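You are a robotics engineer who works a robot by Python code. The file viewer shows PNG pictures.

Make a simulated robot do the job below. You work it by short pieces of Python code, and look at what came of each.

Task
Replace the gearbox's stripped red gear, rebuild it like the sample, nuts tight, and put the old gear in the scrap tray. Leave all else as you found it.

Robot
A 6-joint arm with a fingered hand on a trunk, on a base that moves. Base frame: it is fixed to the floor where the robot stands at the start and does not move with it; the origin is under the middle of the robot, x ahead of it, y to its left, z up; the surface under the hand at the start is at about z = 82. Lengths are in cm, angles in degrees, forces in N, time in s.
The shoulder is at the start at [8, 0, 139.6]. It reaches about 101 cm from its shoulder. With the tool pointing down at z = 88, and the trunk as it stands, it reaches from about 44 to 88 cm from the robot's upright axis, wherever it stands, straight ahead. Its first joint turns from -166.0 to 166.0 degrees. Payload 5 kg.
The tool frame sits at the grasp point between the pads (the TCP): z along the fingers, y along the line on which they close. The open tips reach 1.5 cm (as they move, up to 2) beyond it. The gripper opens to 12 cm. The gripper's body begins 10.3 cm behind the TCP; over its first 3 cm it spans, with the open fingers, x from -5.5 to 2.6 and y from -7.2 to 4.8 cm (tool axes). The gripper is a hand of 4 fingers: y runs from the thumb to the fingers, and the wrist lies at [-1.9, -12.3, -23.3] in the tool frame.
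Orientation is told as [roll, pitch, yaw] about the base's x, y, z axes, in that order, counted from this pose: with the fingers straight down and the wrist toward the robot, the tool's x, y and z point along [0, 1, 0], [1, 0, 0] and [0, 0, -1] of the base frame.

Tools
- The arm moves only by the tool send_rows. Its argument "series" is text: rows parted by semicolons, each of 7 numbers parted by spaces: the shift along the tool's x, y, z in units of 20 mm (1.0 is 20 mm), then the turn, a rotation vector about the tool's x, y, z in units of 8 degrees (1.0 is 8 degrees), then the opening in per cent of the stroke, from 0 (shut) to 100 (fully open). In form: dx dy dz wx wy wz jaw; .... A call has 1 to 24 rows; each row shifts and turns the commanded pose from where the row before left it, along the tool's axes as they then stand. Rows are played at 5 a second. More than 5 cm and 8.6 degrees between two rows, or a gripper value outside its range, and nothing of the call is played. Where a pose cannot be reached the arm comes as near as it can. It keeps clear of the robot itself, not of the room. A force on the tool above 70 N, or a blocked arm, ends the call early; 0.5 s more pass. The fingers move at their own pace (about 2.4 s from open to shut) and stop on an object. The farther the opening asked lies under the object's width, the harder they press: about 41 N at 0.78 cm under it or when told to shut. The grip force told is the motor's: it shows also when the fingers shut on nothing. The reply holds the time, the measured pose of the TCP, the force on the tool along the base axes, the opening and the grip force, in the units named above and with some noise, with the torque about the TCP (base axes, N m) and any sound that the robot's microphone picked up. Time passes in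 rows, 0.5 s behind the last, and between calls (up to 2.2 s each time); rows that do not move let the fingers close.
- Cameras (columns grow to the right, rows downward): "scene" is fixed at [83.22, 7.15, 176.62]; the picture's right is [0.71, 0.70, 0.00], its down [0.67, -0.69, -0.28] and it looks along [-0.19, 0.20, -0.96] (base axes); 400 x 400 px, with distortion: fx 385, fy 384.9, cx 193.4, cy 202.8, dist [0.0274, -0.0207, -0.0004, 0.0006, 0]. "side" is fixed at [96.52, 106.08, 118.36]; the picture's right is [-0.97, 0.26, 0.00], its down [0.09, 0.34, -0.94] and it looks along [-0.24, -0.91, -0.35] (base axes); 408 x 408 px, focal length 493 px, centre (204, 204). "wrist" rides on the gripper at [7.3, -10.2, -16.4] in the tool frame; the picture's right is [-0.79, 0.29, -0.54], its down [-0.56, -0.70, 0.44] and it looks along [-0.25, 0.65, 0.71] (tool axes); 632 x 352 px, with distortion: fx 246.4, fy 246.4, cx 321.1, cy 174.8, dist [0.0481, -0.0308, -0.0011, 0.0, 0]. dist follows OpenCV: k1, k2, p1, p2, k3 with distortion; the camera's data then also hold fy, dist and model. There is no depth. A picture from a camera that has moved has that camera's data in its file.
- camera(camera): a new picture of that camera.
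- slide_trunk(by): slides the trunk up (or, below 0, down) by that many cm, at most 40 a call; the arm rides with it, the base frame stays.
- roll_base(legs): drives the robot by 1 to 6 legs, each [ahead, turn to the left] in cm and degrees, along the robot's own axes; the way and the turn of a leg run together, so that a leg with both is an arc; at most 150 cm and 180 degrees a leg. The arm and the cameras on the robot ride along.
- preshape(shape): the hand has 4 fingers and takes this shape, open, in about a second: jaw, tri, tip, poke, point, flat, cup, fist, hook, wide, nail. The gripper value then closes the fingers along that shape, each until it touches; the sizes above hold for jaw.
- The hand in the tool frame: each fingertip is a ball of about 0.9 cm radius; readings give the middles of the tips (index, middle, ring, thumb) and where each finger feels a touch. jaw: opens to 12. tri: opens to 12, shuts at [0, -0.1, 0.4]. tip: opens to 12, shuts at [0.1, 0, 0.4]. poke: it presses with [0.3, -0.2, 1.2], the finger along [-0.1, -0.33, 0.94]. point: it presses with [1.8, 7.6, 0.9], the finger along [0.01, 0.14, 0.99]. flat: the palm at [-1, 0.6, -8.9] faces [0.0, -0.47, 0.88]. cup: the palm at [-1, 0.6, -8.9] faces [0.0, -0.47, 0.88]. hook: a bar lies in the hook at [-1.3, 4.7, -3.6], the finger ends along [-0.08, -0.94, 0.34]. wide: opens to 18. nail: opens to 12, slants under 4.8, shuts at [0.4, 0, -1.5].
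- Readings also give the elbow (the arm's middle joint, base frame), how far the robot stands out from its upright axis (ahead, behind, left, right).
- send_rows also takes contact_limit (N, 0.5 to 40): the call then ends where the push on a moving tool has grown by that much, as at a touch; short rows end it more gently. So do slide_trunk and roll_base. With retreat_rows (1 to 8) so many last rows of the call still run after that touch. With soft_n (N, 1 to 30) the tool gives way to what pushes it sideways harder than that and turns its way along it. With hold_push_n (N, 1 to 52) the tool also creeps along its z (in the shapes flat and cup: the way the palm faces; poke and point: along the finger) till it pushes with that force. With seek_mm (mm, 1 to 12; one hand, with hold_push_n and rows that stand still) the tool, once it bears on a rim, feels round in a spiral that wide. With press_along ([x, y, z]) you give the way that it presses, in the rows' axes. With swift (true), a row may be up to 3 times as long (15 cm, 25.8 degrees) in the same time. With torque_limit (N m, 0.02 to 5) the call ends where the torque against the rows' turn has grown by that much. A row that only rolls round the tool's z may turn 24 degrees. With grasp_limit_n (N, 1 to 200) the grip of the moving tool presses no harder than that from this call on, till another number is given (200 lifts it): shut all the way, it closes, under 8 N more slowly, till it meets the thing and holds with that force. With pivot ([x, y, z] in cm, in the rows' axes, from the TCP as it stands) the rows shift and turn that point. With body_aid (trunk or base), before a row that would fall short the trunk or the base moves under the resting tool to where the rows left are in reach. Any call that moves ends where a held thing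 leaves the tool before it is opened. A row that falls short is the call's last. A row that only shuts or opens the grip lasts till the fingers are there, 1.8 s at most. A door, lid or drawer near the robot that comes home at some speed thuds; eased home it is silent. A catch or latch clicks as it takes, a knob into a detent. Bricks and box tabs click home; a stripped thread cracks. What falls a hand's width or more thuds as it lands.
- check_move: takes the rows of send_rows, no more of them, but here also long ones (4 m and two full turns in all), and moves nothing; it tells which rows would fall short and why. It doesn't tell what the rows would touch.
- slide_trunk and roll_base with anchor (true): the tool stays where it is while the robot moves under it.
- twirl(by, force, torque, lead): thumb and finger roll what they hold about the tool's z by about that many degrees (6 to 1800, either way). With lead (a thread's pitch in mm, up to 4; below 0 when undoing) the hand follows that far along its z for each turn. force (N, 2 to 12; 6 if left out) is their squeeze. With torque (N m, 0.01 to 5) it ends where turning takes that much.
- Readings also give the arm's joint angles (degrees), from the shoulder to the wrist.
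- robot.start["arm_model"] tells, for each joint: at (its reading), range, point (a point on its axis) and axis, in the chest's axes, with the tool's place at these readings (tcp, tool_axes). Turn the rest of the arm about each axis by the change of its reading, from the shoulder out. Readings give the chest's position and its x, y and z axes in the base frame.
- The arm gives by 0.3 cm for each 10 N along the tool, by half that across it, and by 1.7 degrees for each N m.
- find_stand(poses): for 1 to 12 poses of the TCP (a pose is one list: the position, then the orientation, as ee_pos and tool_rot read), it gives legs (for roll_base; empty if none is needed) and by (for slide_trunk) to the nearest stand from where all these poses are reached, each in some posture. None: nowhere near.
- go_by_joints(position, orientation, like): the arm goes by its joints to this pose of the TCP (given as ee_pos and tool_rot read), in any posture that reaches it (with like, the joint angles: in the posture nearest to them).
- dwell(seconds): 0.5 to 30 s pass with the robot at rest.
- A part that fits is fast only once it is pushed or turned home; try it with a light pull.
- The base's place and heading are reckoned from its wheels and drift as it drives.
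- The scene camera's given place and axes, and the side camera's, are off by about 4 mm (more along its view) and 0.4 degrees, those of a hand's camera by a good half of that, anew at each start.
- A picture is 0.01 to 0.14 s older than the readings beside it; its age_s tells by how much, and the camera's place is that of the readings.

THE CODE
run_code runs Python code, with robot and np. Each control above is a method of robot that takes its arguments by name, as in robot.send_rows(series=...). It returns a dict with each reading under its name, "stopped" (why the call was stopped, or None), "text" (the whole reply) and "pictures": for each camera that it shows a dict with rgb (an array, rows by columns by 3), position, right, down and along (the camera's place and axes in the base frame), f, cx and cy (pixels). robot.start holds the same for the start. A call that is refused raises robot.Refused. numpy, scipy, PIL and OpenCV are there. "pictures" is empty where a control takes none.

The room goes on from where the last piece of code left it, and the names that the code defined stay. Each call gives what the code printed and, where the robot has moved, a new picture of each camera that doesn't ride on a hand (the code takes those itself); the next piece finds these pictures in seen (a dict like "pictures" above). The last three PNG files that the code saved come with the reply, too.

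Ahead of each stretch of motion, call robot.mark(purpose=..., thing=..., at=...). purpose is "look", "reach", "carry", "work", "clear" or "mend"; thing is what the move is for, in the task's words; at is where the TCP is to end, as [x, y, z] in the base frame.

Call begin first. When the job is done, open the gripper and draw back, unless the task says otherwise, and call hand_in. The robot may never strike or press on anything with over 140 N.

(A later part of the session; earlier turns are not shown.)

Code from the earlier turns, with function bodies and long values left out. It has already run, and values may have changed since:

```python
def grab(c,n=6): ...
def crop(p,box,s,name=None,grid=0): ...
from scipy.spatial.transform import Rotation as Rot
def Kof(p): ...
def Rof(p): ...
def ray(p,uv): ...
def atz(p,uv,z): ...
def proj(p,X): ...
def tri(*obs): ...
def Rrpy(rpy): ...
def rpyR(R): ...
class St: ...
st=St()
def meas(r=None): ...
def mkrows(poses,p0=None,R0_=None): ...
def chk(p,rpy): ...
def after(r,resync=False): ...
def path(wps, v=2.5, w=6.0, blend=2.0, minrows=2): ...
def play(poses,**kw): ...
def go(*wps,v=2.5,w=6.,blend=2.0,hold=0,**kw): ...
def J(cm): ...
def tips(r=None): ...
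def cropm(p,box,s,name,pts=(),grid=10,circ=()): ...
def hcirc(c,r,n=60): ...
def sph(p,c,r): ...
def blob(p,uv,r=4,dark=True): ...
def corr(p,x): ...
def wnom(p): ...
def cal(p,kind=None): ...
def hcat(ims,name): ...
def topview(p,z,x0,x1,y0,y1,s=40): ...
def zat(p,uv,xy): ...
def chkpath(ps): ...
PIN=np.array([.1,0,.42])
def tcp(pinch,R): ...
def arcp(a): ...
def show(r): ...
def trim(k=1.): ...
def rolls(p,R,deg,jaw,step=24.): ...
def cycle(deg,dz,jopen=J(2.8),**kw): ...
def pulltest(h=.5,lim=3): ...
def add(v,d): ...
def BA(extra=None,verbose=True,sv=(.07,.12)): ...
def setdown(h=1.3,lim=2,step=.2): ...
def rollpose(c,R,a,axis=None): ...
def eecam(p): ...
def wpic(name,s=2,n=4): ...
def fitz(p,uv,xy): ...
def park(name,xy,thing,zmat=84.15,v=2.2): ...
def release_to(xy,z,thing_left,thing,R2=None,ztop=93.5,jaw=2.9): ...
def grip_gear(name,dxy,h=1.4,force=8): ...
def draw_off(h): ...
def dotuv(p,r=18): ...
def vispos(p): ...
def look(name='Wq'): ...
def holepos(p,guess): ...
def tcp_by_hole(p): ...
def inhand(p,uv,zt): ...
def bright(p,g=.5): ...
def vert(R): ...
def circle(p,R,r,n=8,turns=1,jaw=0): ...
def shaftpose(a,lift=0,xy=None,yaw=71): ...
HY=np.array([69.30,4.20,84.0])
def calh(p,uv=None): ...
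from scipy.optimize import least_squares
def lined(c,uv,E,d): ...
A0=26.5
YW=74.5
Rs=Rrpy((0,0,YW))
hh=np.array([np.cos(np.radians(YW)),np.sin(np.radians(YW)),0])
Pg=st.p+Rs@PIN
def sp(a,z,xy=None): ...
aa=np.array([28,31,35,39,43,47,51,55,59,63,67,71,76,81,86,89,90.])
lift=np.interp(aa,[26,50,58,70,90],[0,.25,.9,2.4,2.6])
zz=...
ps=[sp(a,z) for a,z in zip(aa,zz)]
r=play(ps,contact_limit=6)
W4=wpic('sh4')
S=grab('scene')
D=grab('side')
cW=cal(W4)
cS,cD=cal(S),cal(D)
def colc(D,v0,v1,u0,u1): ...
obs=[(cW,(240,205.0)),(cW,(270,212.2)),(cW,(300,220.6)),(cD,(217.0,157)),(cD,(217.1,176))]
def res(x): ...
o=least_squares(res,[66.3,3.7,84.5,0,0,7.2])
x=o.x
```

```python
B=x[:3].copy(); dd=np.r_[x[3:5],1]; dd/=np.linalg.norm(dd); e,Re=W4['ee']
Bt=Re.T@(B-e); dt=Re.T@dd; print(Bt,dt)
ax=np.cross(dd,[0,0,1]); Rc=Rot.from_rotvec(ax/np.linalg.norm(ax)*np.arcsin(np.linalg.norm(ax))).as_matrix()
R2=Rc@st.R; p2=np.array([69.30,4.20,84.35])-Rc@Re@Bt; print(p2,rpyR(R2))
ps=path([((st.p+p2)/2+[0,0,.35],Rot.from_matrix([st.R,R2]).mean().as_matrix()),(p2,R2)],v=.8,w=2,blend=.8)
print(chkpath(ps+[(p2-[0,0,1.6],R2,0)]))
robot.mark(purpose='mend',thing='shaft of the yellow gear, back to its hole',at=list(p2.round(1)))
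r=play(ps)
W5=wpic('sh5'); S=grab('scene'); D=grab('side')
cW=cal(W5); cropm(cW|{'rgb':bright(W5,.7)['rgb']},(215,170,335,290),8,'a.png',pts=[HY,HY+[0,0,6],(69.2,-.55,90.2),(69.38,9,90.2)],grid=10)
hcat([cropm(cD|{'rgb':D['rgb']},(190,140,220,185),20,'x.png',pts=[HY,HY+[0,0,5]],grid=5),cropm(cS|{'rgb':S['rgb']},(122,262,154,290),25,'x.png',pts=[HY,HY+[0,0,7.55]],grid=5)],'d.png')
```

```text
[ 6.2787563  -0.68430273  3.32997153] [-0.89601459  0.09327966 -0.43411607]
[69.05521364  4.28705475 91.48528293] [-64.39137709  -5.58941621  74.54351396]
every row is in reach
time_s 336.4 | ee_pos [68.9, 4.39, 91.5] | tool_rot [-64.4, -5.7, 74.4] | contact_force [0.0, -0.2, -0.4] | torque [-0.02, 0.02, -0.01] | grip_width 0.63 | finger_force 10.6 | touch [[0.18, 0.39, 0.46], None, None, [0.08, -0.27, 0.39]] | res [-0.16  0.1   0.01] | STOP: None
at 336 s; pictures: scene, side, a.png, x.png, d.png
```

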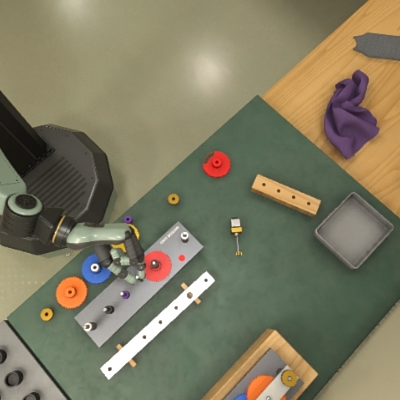

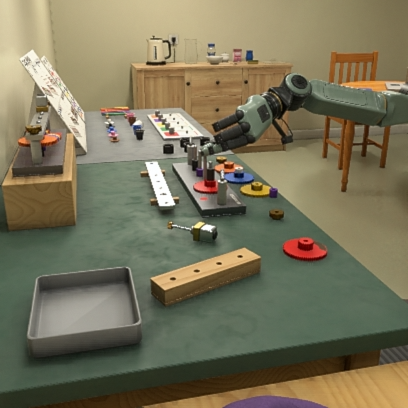

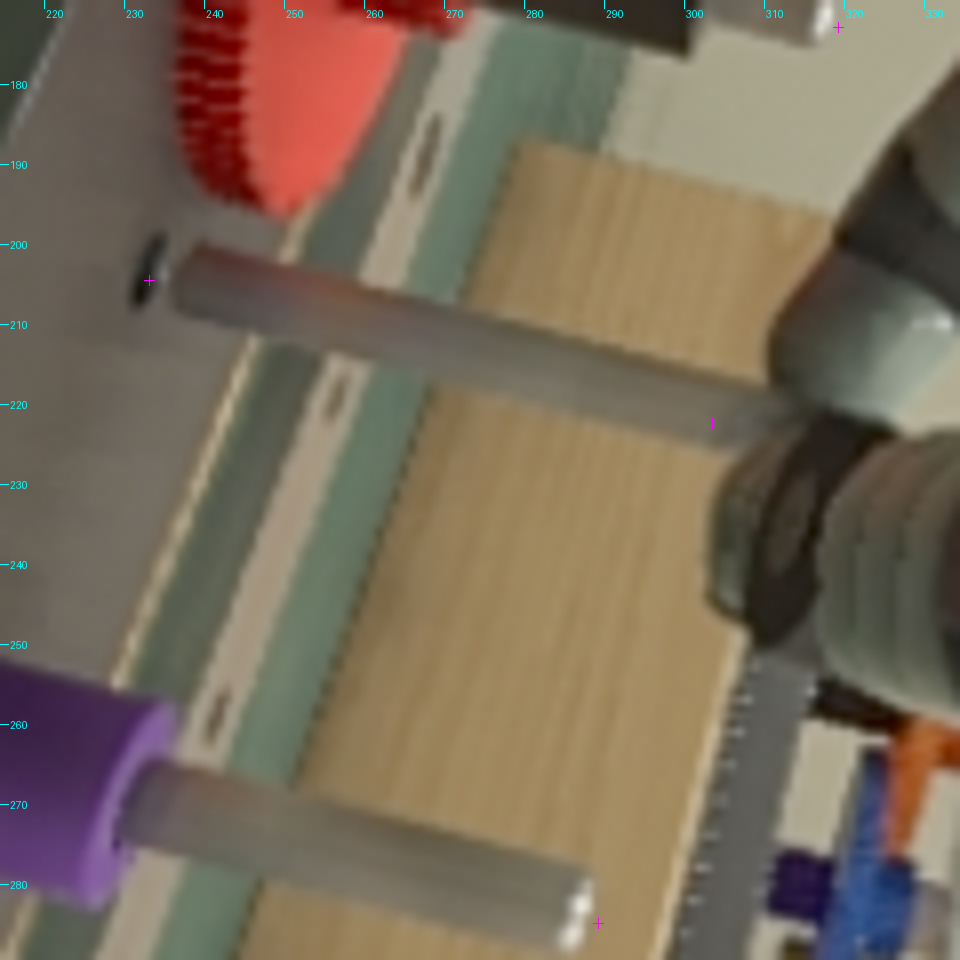

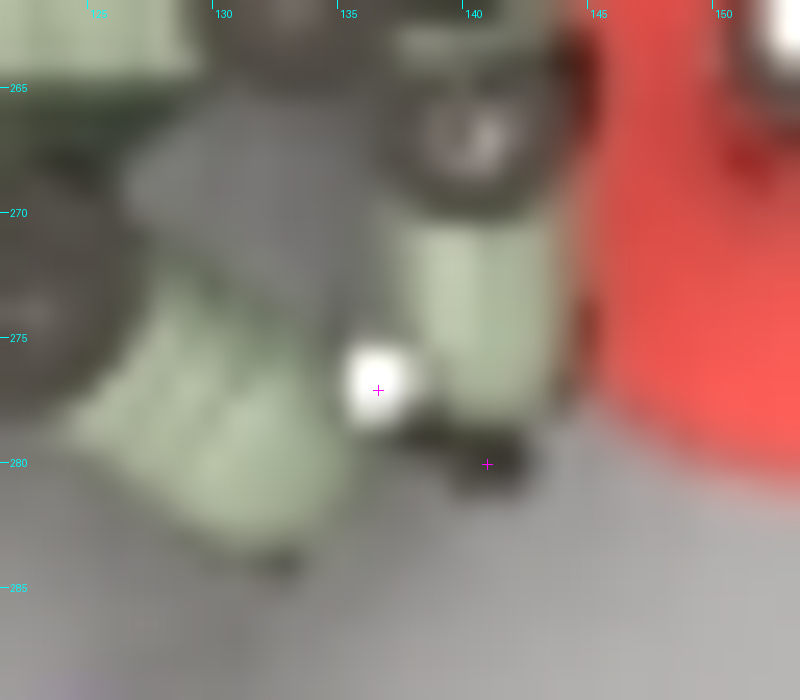

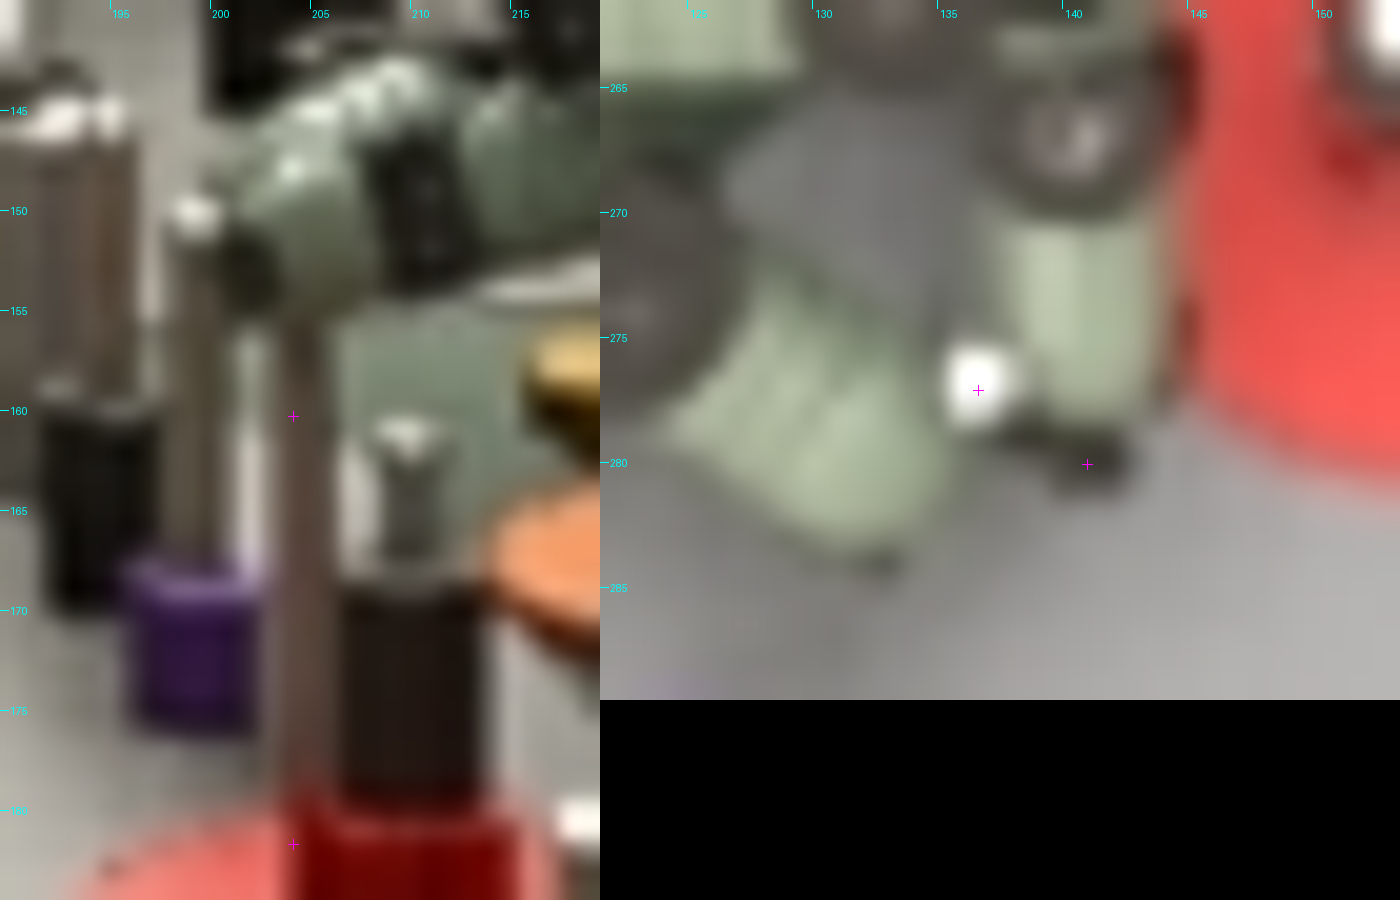

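```python
p=st.p+[.12,0,0]; R=st.R.copy(); z0=p[2]
robot.mark(purpose='mend',thing='shaft of the yellow gear, back to its hole',at=list((p-[0,0,1.5]).round(1)))
r=play([(p-[0,0,z],R,0) for z in (.05,.2,.35,.5,.7,.95,1.2,1.4,1.6,1.75)],contact_limit=1.5)
def shaftlook(n):
    global W5,S,D,cW
    W5=wpic(n); S=grab('scene'); D=grab('side')
    cW=cal(W5); cropm(cW|{'rgb':bright(W5,.7)['rgb']},(215,170,335,290),8,'a.png',pts=[HY,HY+[0,0,6],(69.2,-.55,90.2),(69.38,9,90.2)],grid=10)
    hcat([cropm(cD|{'rgb':D['rgb']},(190,140,220,185),20,'d.png',pts=[HY,HY+[0,0,5]],grid=5),cropm(cS|{'rgb':S['rgb']},(122,262,154,290),25,'d.png',pts=[HY,HY+[0,0,6.2]],grid=5)],'d.png')
shaftlook('sh6')
```

```text
time_s 338.0 | ee_pos [69.02, 4.37, 91.2] | tool_rot [-64.4, -5.7, 74.4] | contact_force [0.7, -0.1, 0.4] | torque [0.04, -0.03, -0.02] | grip_width 0.53 | finger_force 9.7 | touch [[0.22, 0.41, 0.51], None, None, [0.09, -0.42, 0.42]] | res [0. 0. 0.] | STOP: stopped in row 6: the force on the tool changed by as much as was asked; the commanded pose now lies on the row's line, as far along as the tool got
at 338 s; pictures: scene, side, w.png, a.png, d.png
```

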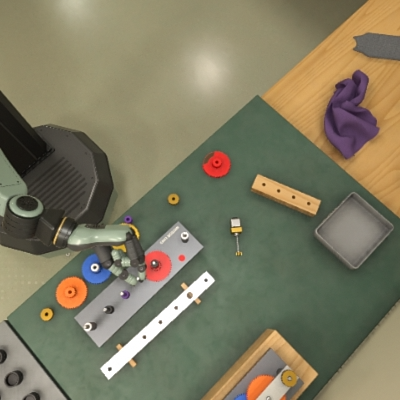

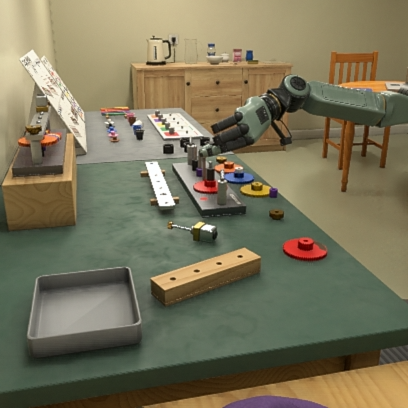

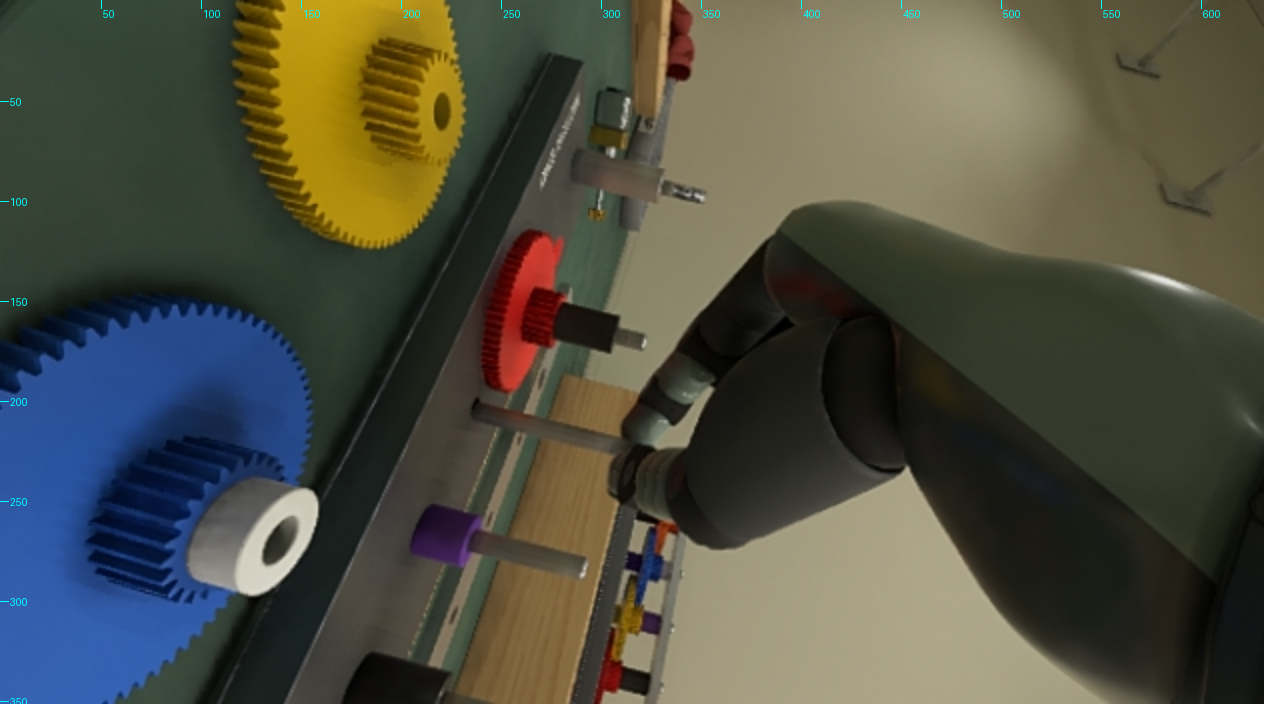

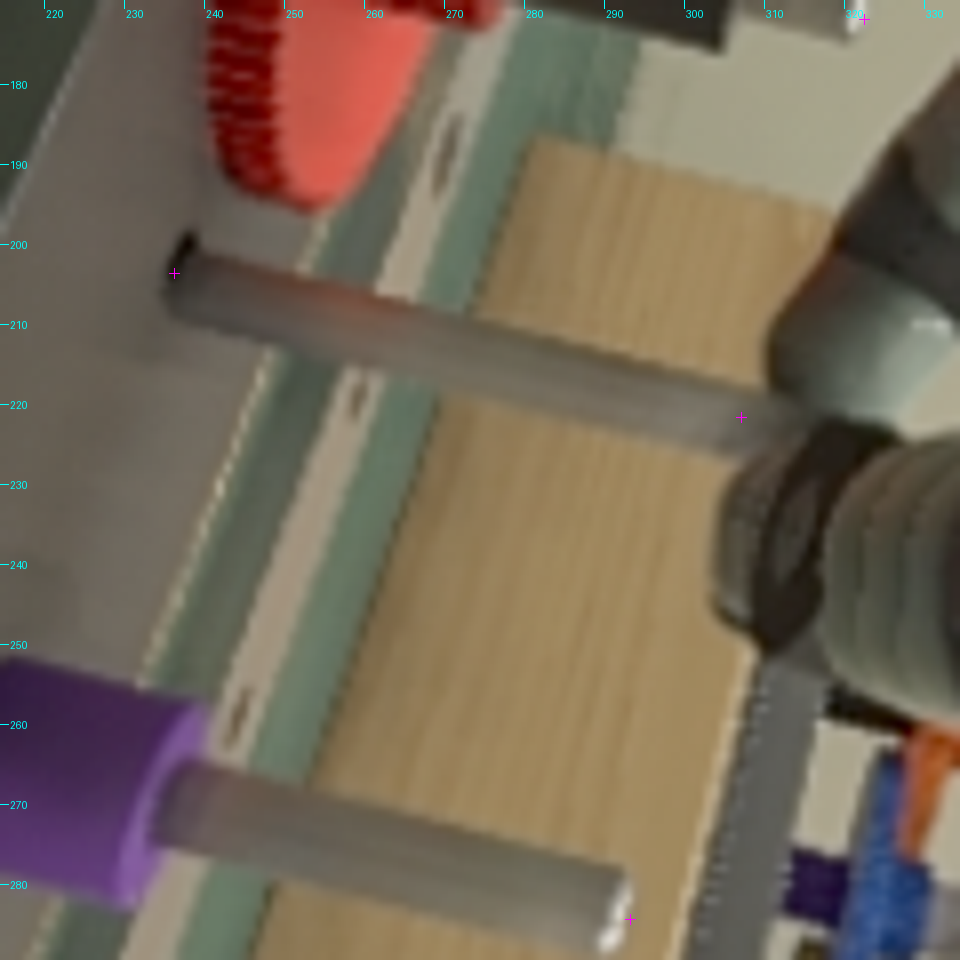

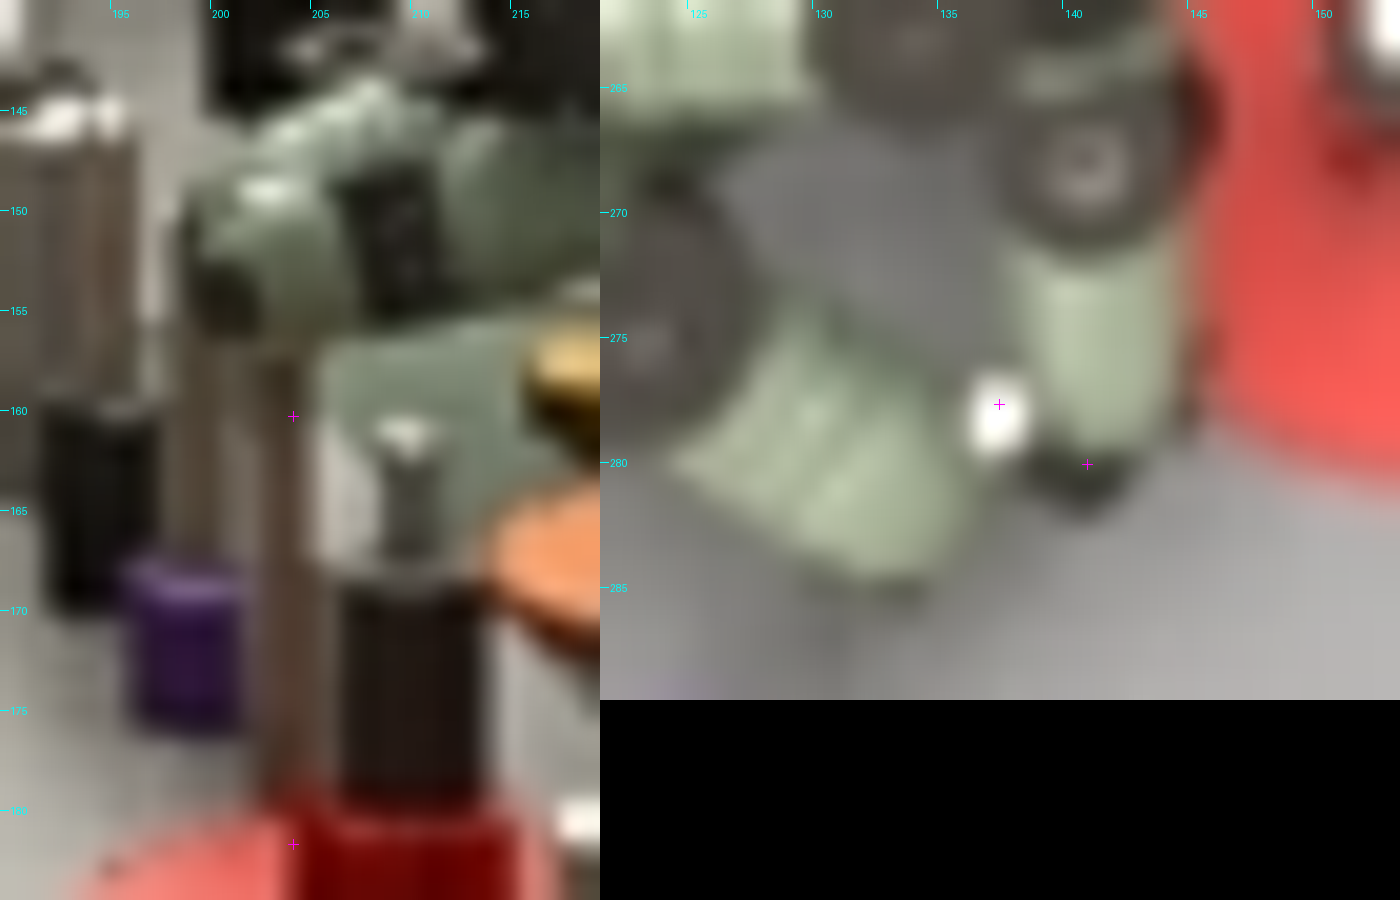

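```python
p=st.p.copy(); R=st.R.copy(); q=p+[-.09,.15,0]
r=play([(p+[-.05,.08,0],R,0),(q,R,0)]+[(q,R,0)]*5,hold_push_n=1.5,press_along=vert(R))
shaftlook('sh7')
```

```text
time_s 339.6 | ee_pos [69.01, 4.46, 91.12] | tool_rot [-64.4, -5.6, 74.4] | contact_force [-1.0, 1.0, 1.6] | mean force [-0.13, 0.13, 1.76] | torque [0.0, -0.02, 0.0] | grip_width 0.48 | finger_force 9.8 | touch [[0.25, 0.42, 0.5], None, None, [-0.02, -0.39, 0.42]] | res [0. 0. 0.] | STOP: None
at 340 s; pictures: scene, side, w.png, a.png, d.png
```

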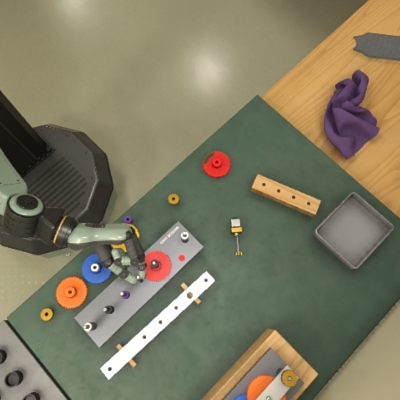

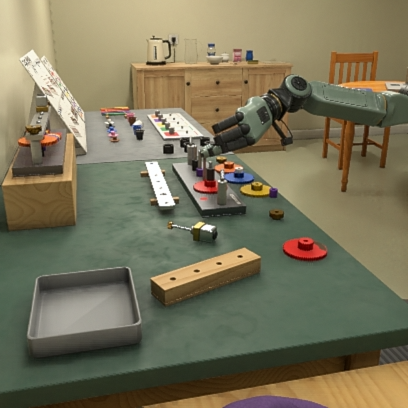

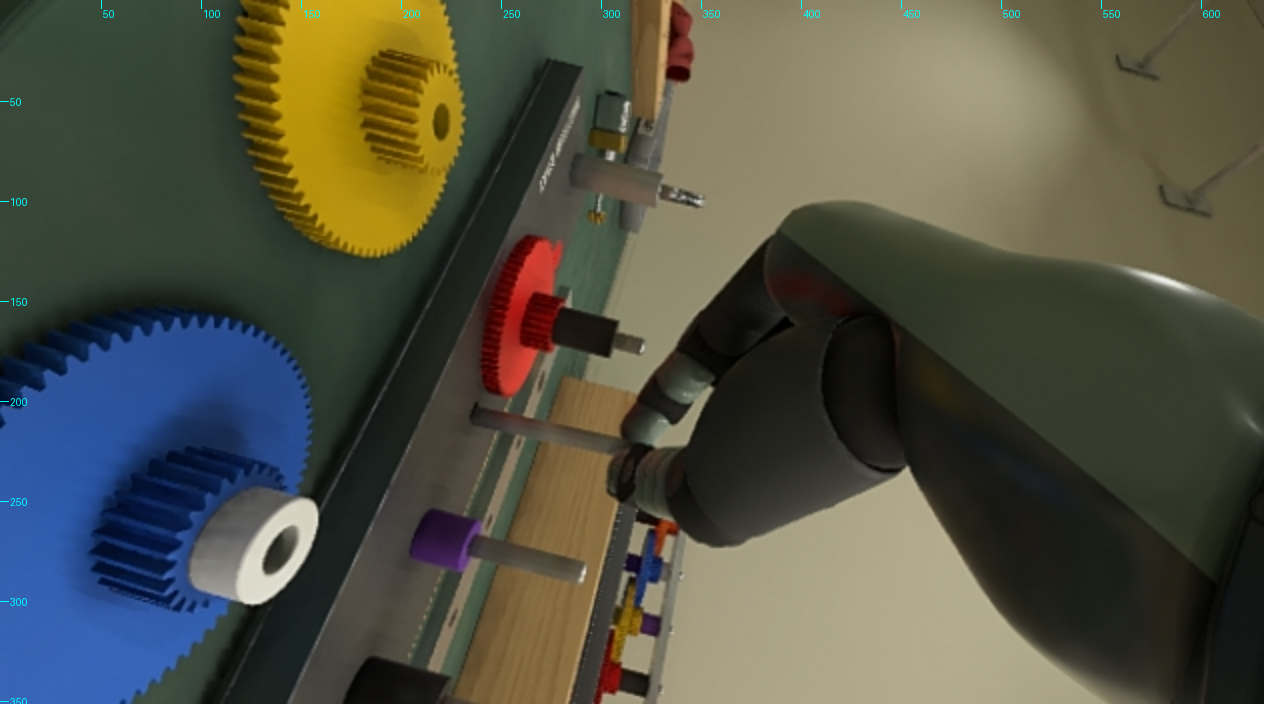

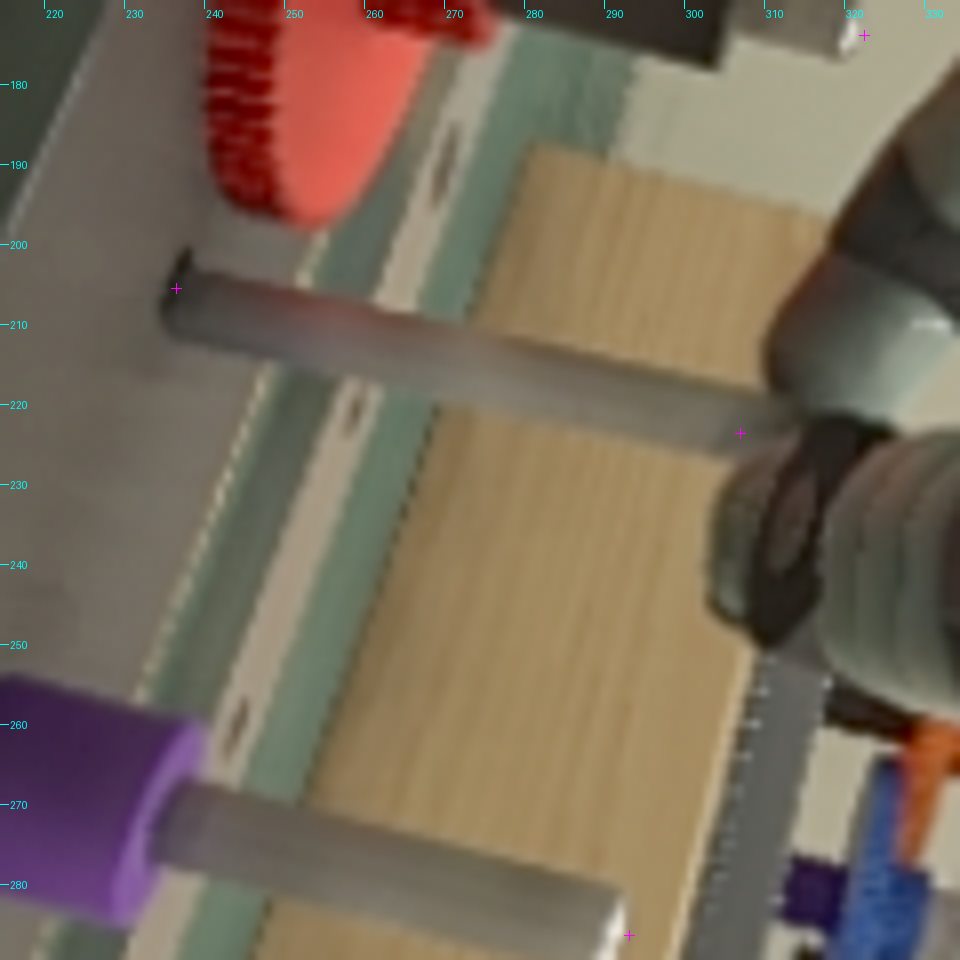

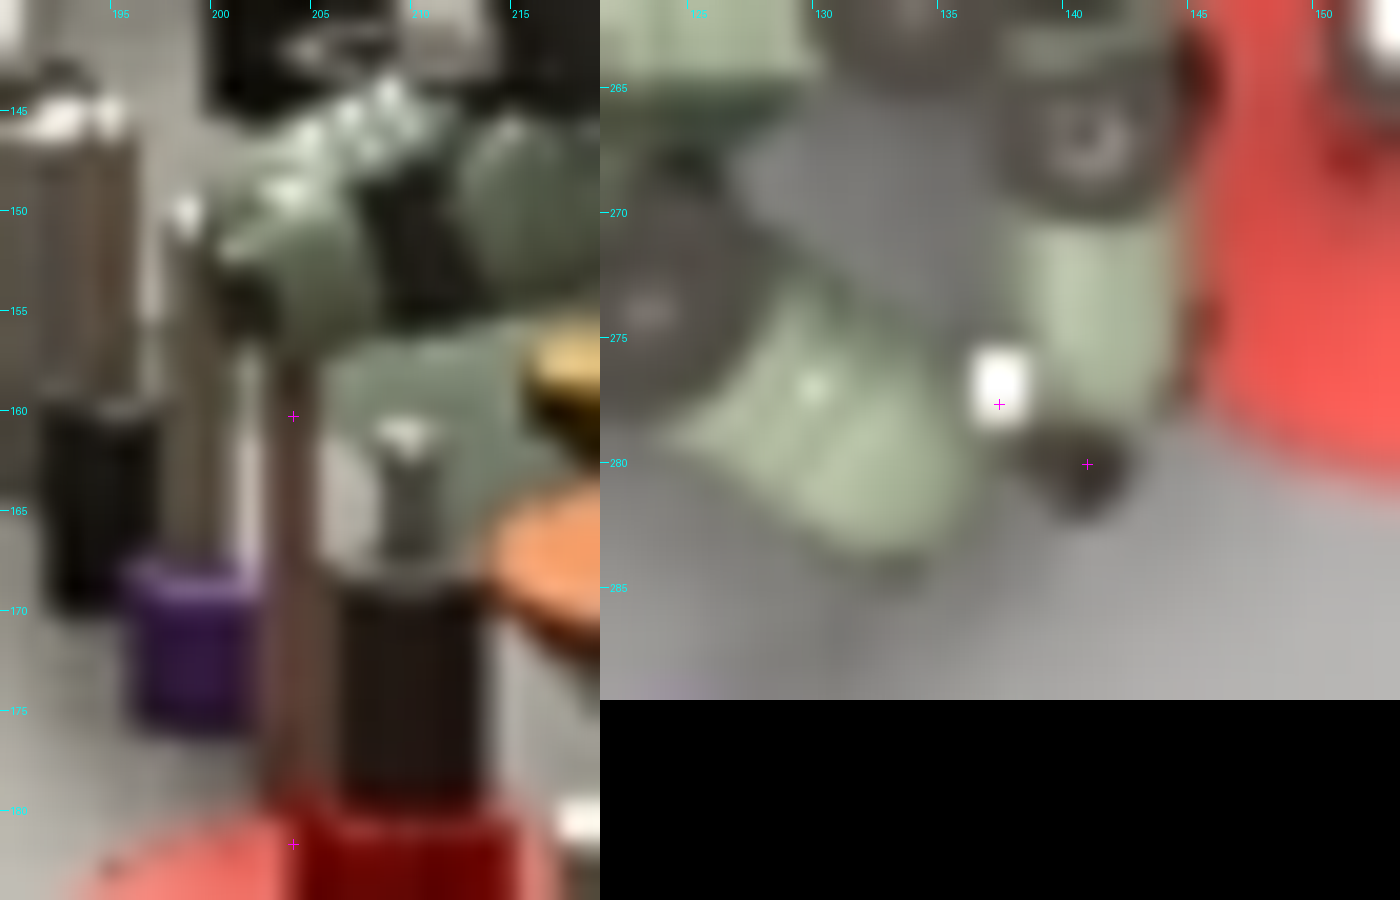

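```python
p=st.p.copy(); R=R2.copy(); st.R=R2.copy()
r=play([(p+[0,0,.15],R,0),(p+[0,0,.33],R,0)])
shaftlook('sh8')
crop(bright(W5,.7),(224,190,260,220),28,'a.png',5)
```

```text
time_s 340.3 | ee_pos [69.04, 4.36, 91.49] | tool_rot [-64.3, -5.6, 74.5] | contact_force [0.0, 0.6, -1.0] | torque [0.0, 0.01, -0.02] | grip_width 0.47 | finger_force 9.8 | touch [[0.21, 0.37, 0.47], None, None, [0.04, -0.45, 0.4]] | res [ 0.03 -0.1   0.04] | STOP: None
at 340 s; pictures: scene, side, w.png, d.png, a.png
```

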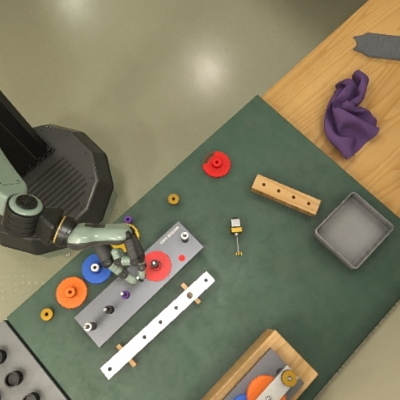

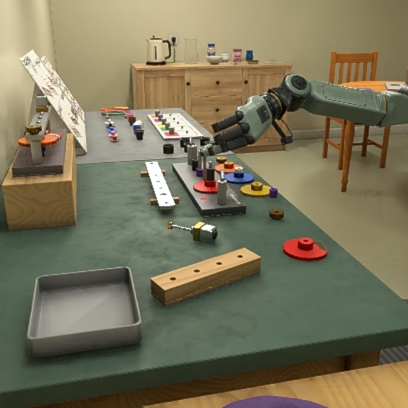

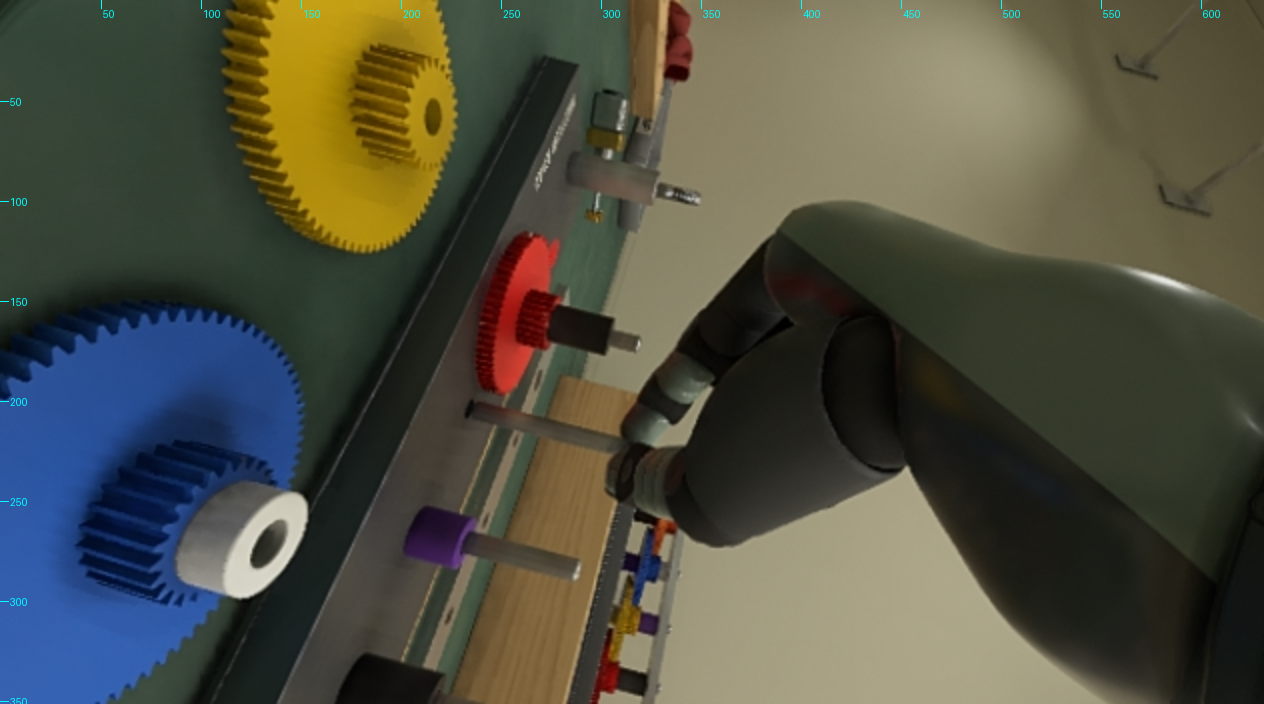

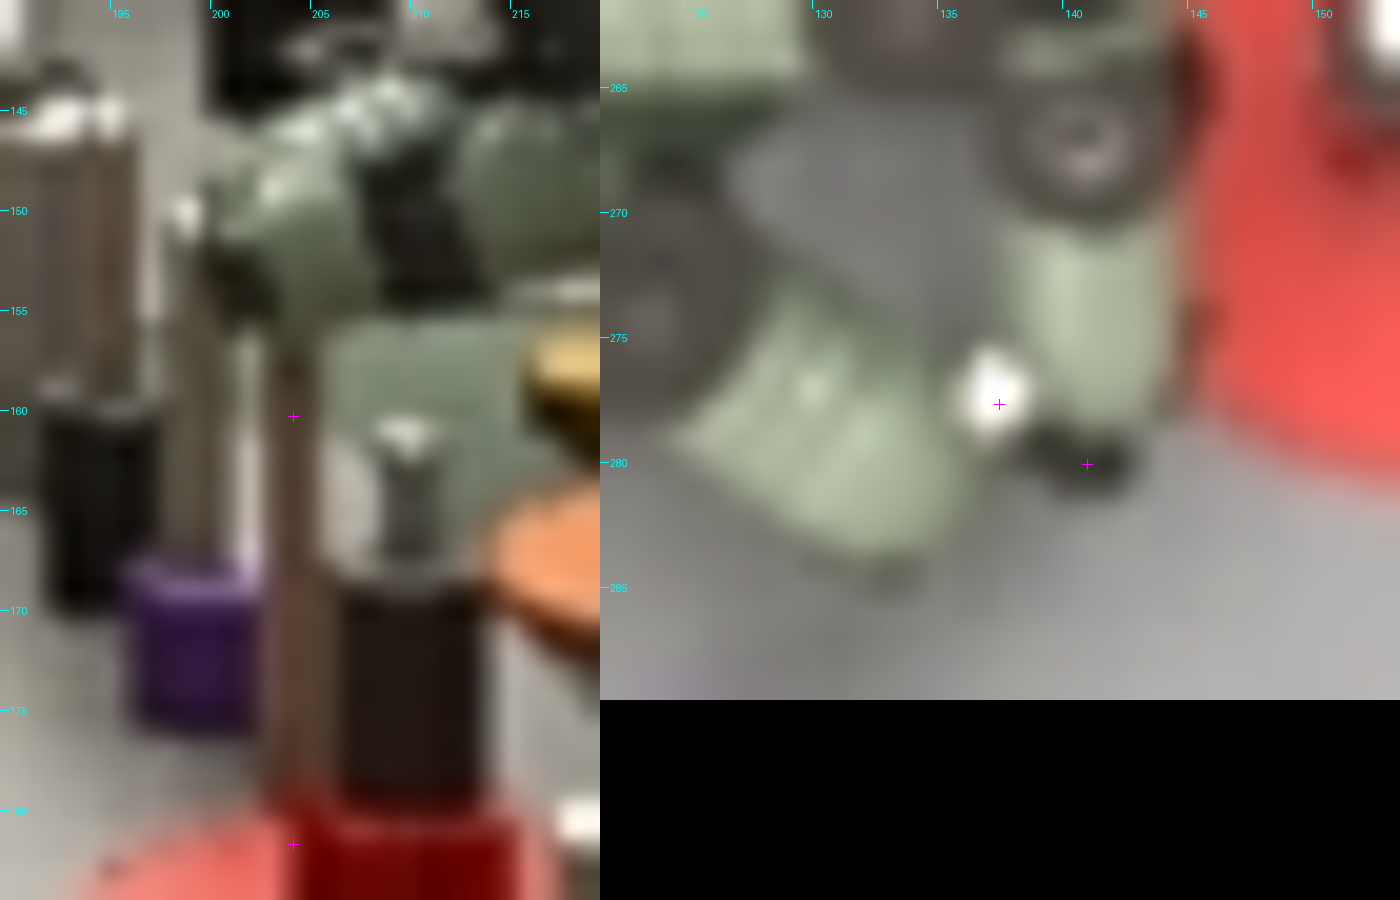

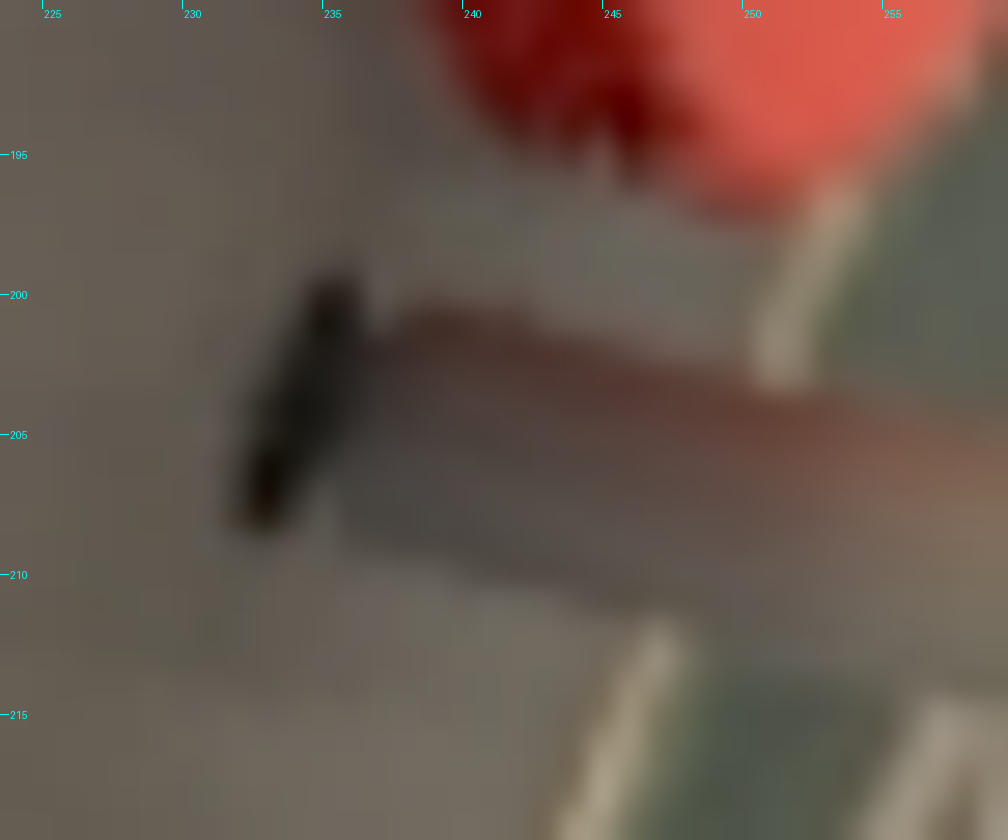

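```python
p=st.p.copy(); R=st.R.copy()
r=play([(p-[0,0,z],R,0) for z in (.15,.3,.5,.75,1.0,1.25,1.45,1.6,1.75)],contact_limit=1.5)
shaftlook('sh9')
```

```text
time_s 342.7 | ee_pos [69.08, 4.36, 89.64] | tool_rot [-64.4, -5.6, 74.5] | contact_force [-0.6, -0.3, 0.3] | torque [0.01, 0.01, 0.0] | grip_width 0.47 | finger_force 9.7 | touch [[0.2, 0.38, 0.58], None, None, [0.12, -0.35, 0.34]] | res [ 0.07 -0.1  -0.06] | STOP: None
at 343 s; pictures: scene, side, w.png, a.png, d.png
```

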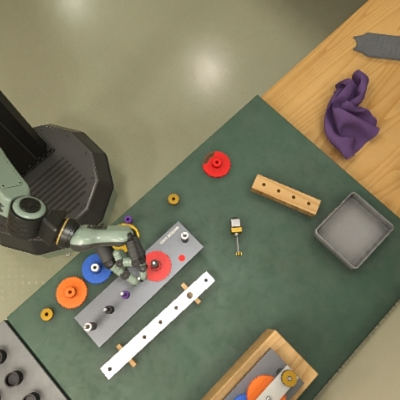

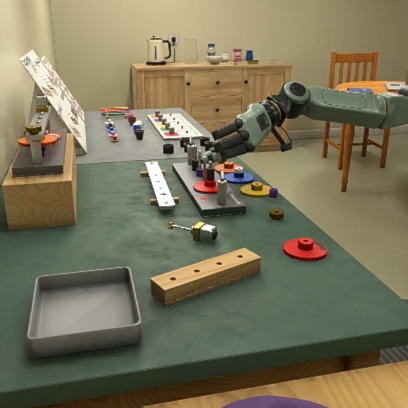

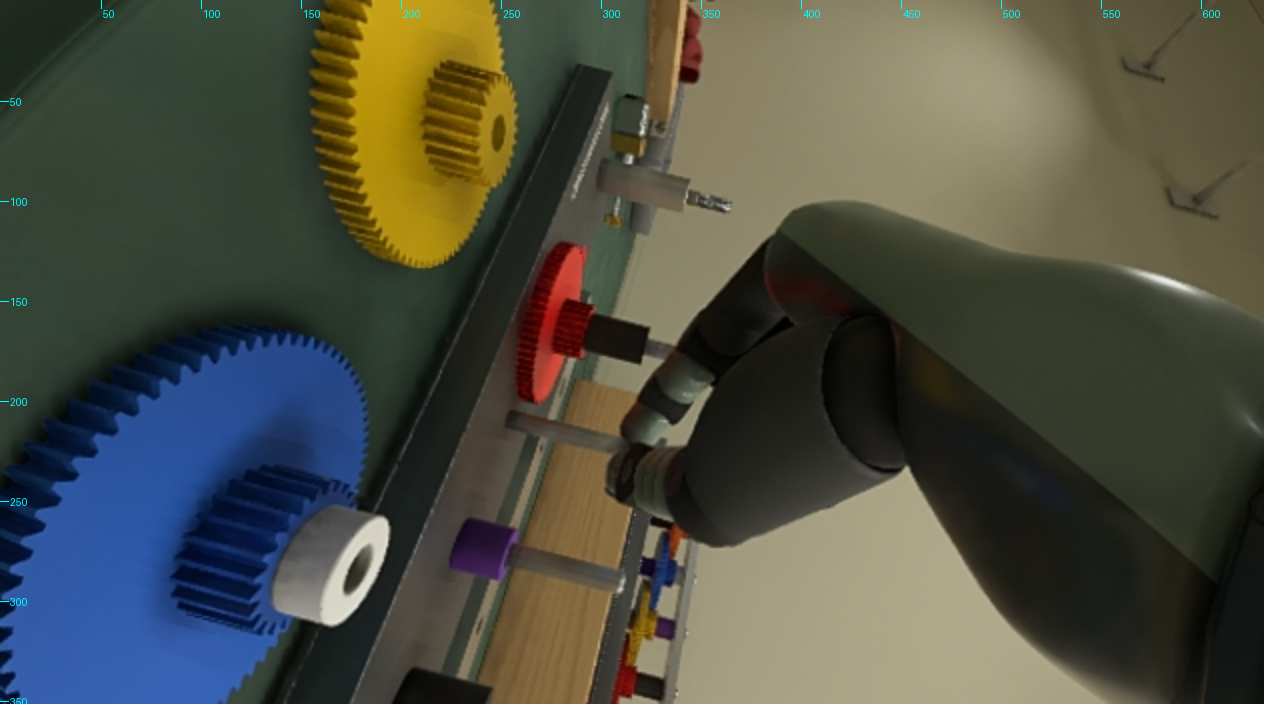

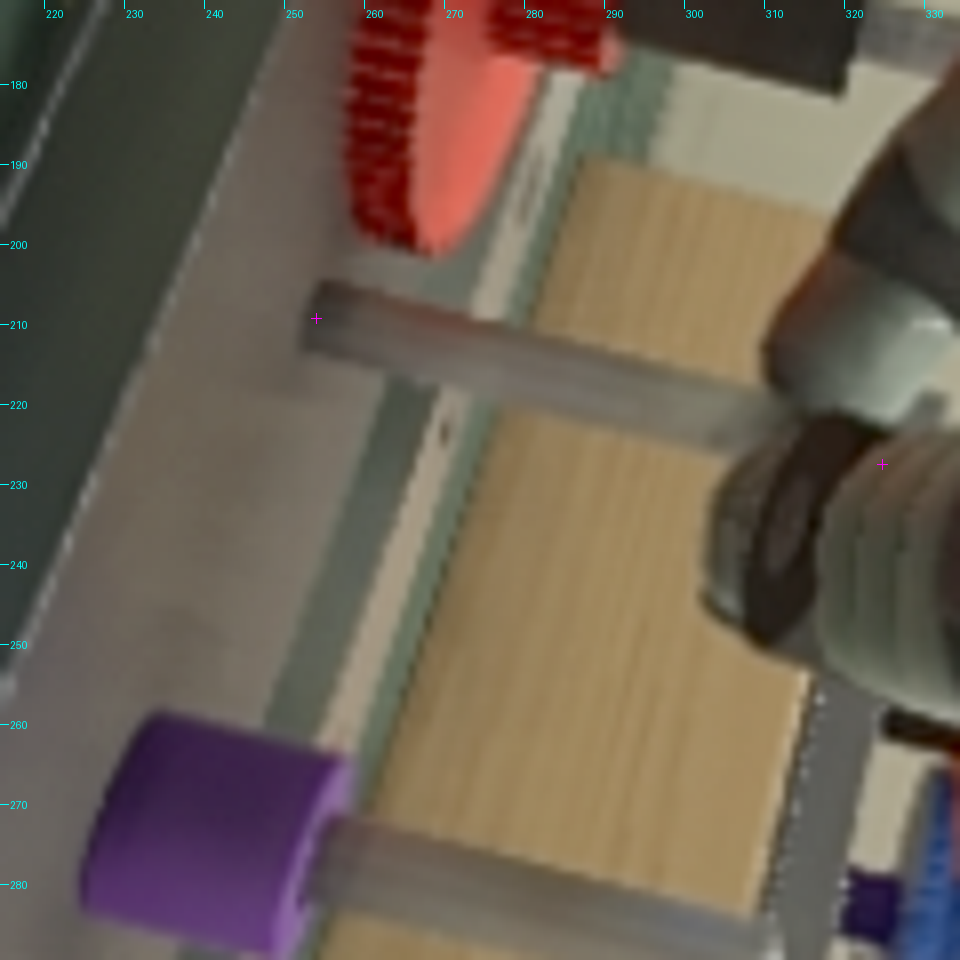

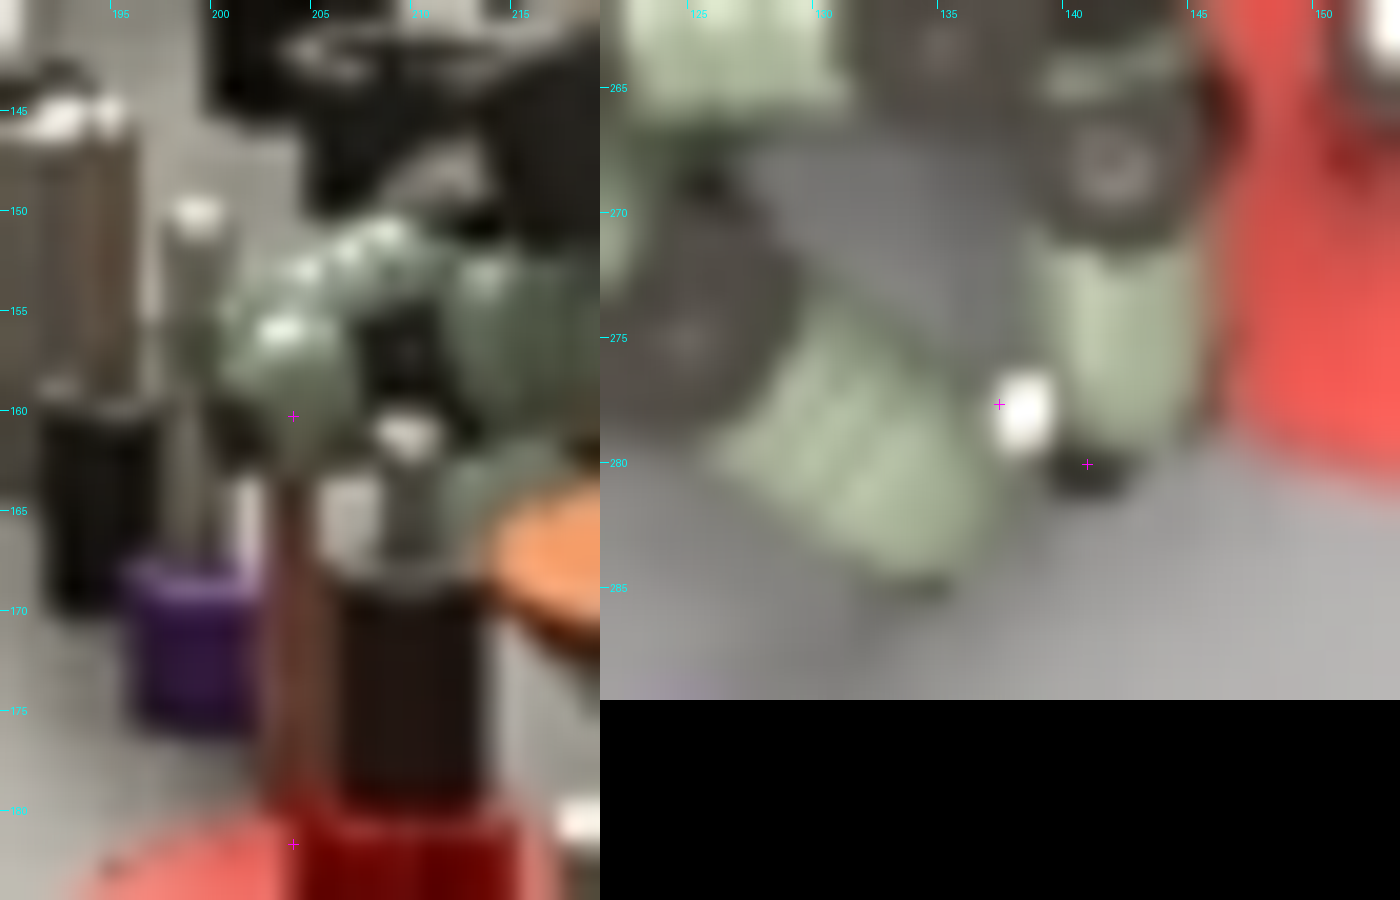

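```python
p=st.p.copy(); R=st.R.copy()
r=play([(p-[0,0,z],R,0) for z in (.12,.25,.4,.55)],contact_limit=2)
S=grab('scene'); crop(S,(0,130,200,330),5,'s.png',20)
```

```text
time_s 343.8 | ee_pos [69.04, 4.37, 89.61] | tool_rot [-64.4, -5.6, 74.5] | contact_force [-0.3, 0.4, 1.2] | torque [-0.02, 0.02, 0.0] | grip_width 0.47 | finger_force 9.8 | touch [[0.26, 0.37, 0.54], None, None, [0.11, -0.43, 0.43]] | res [0. 0. 0.] | STOP: stopped in row 3: the force on the tool changed by as much as was asked; the commanded pose now lies on the row's line, as far along as the tool got
at 344 s; pictures: scene, side, s.png
```

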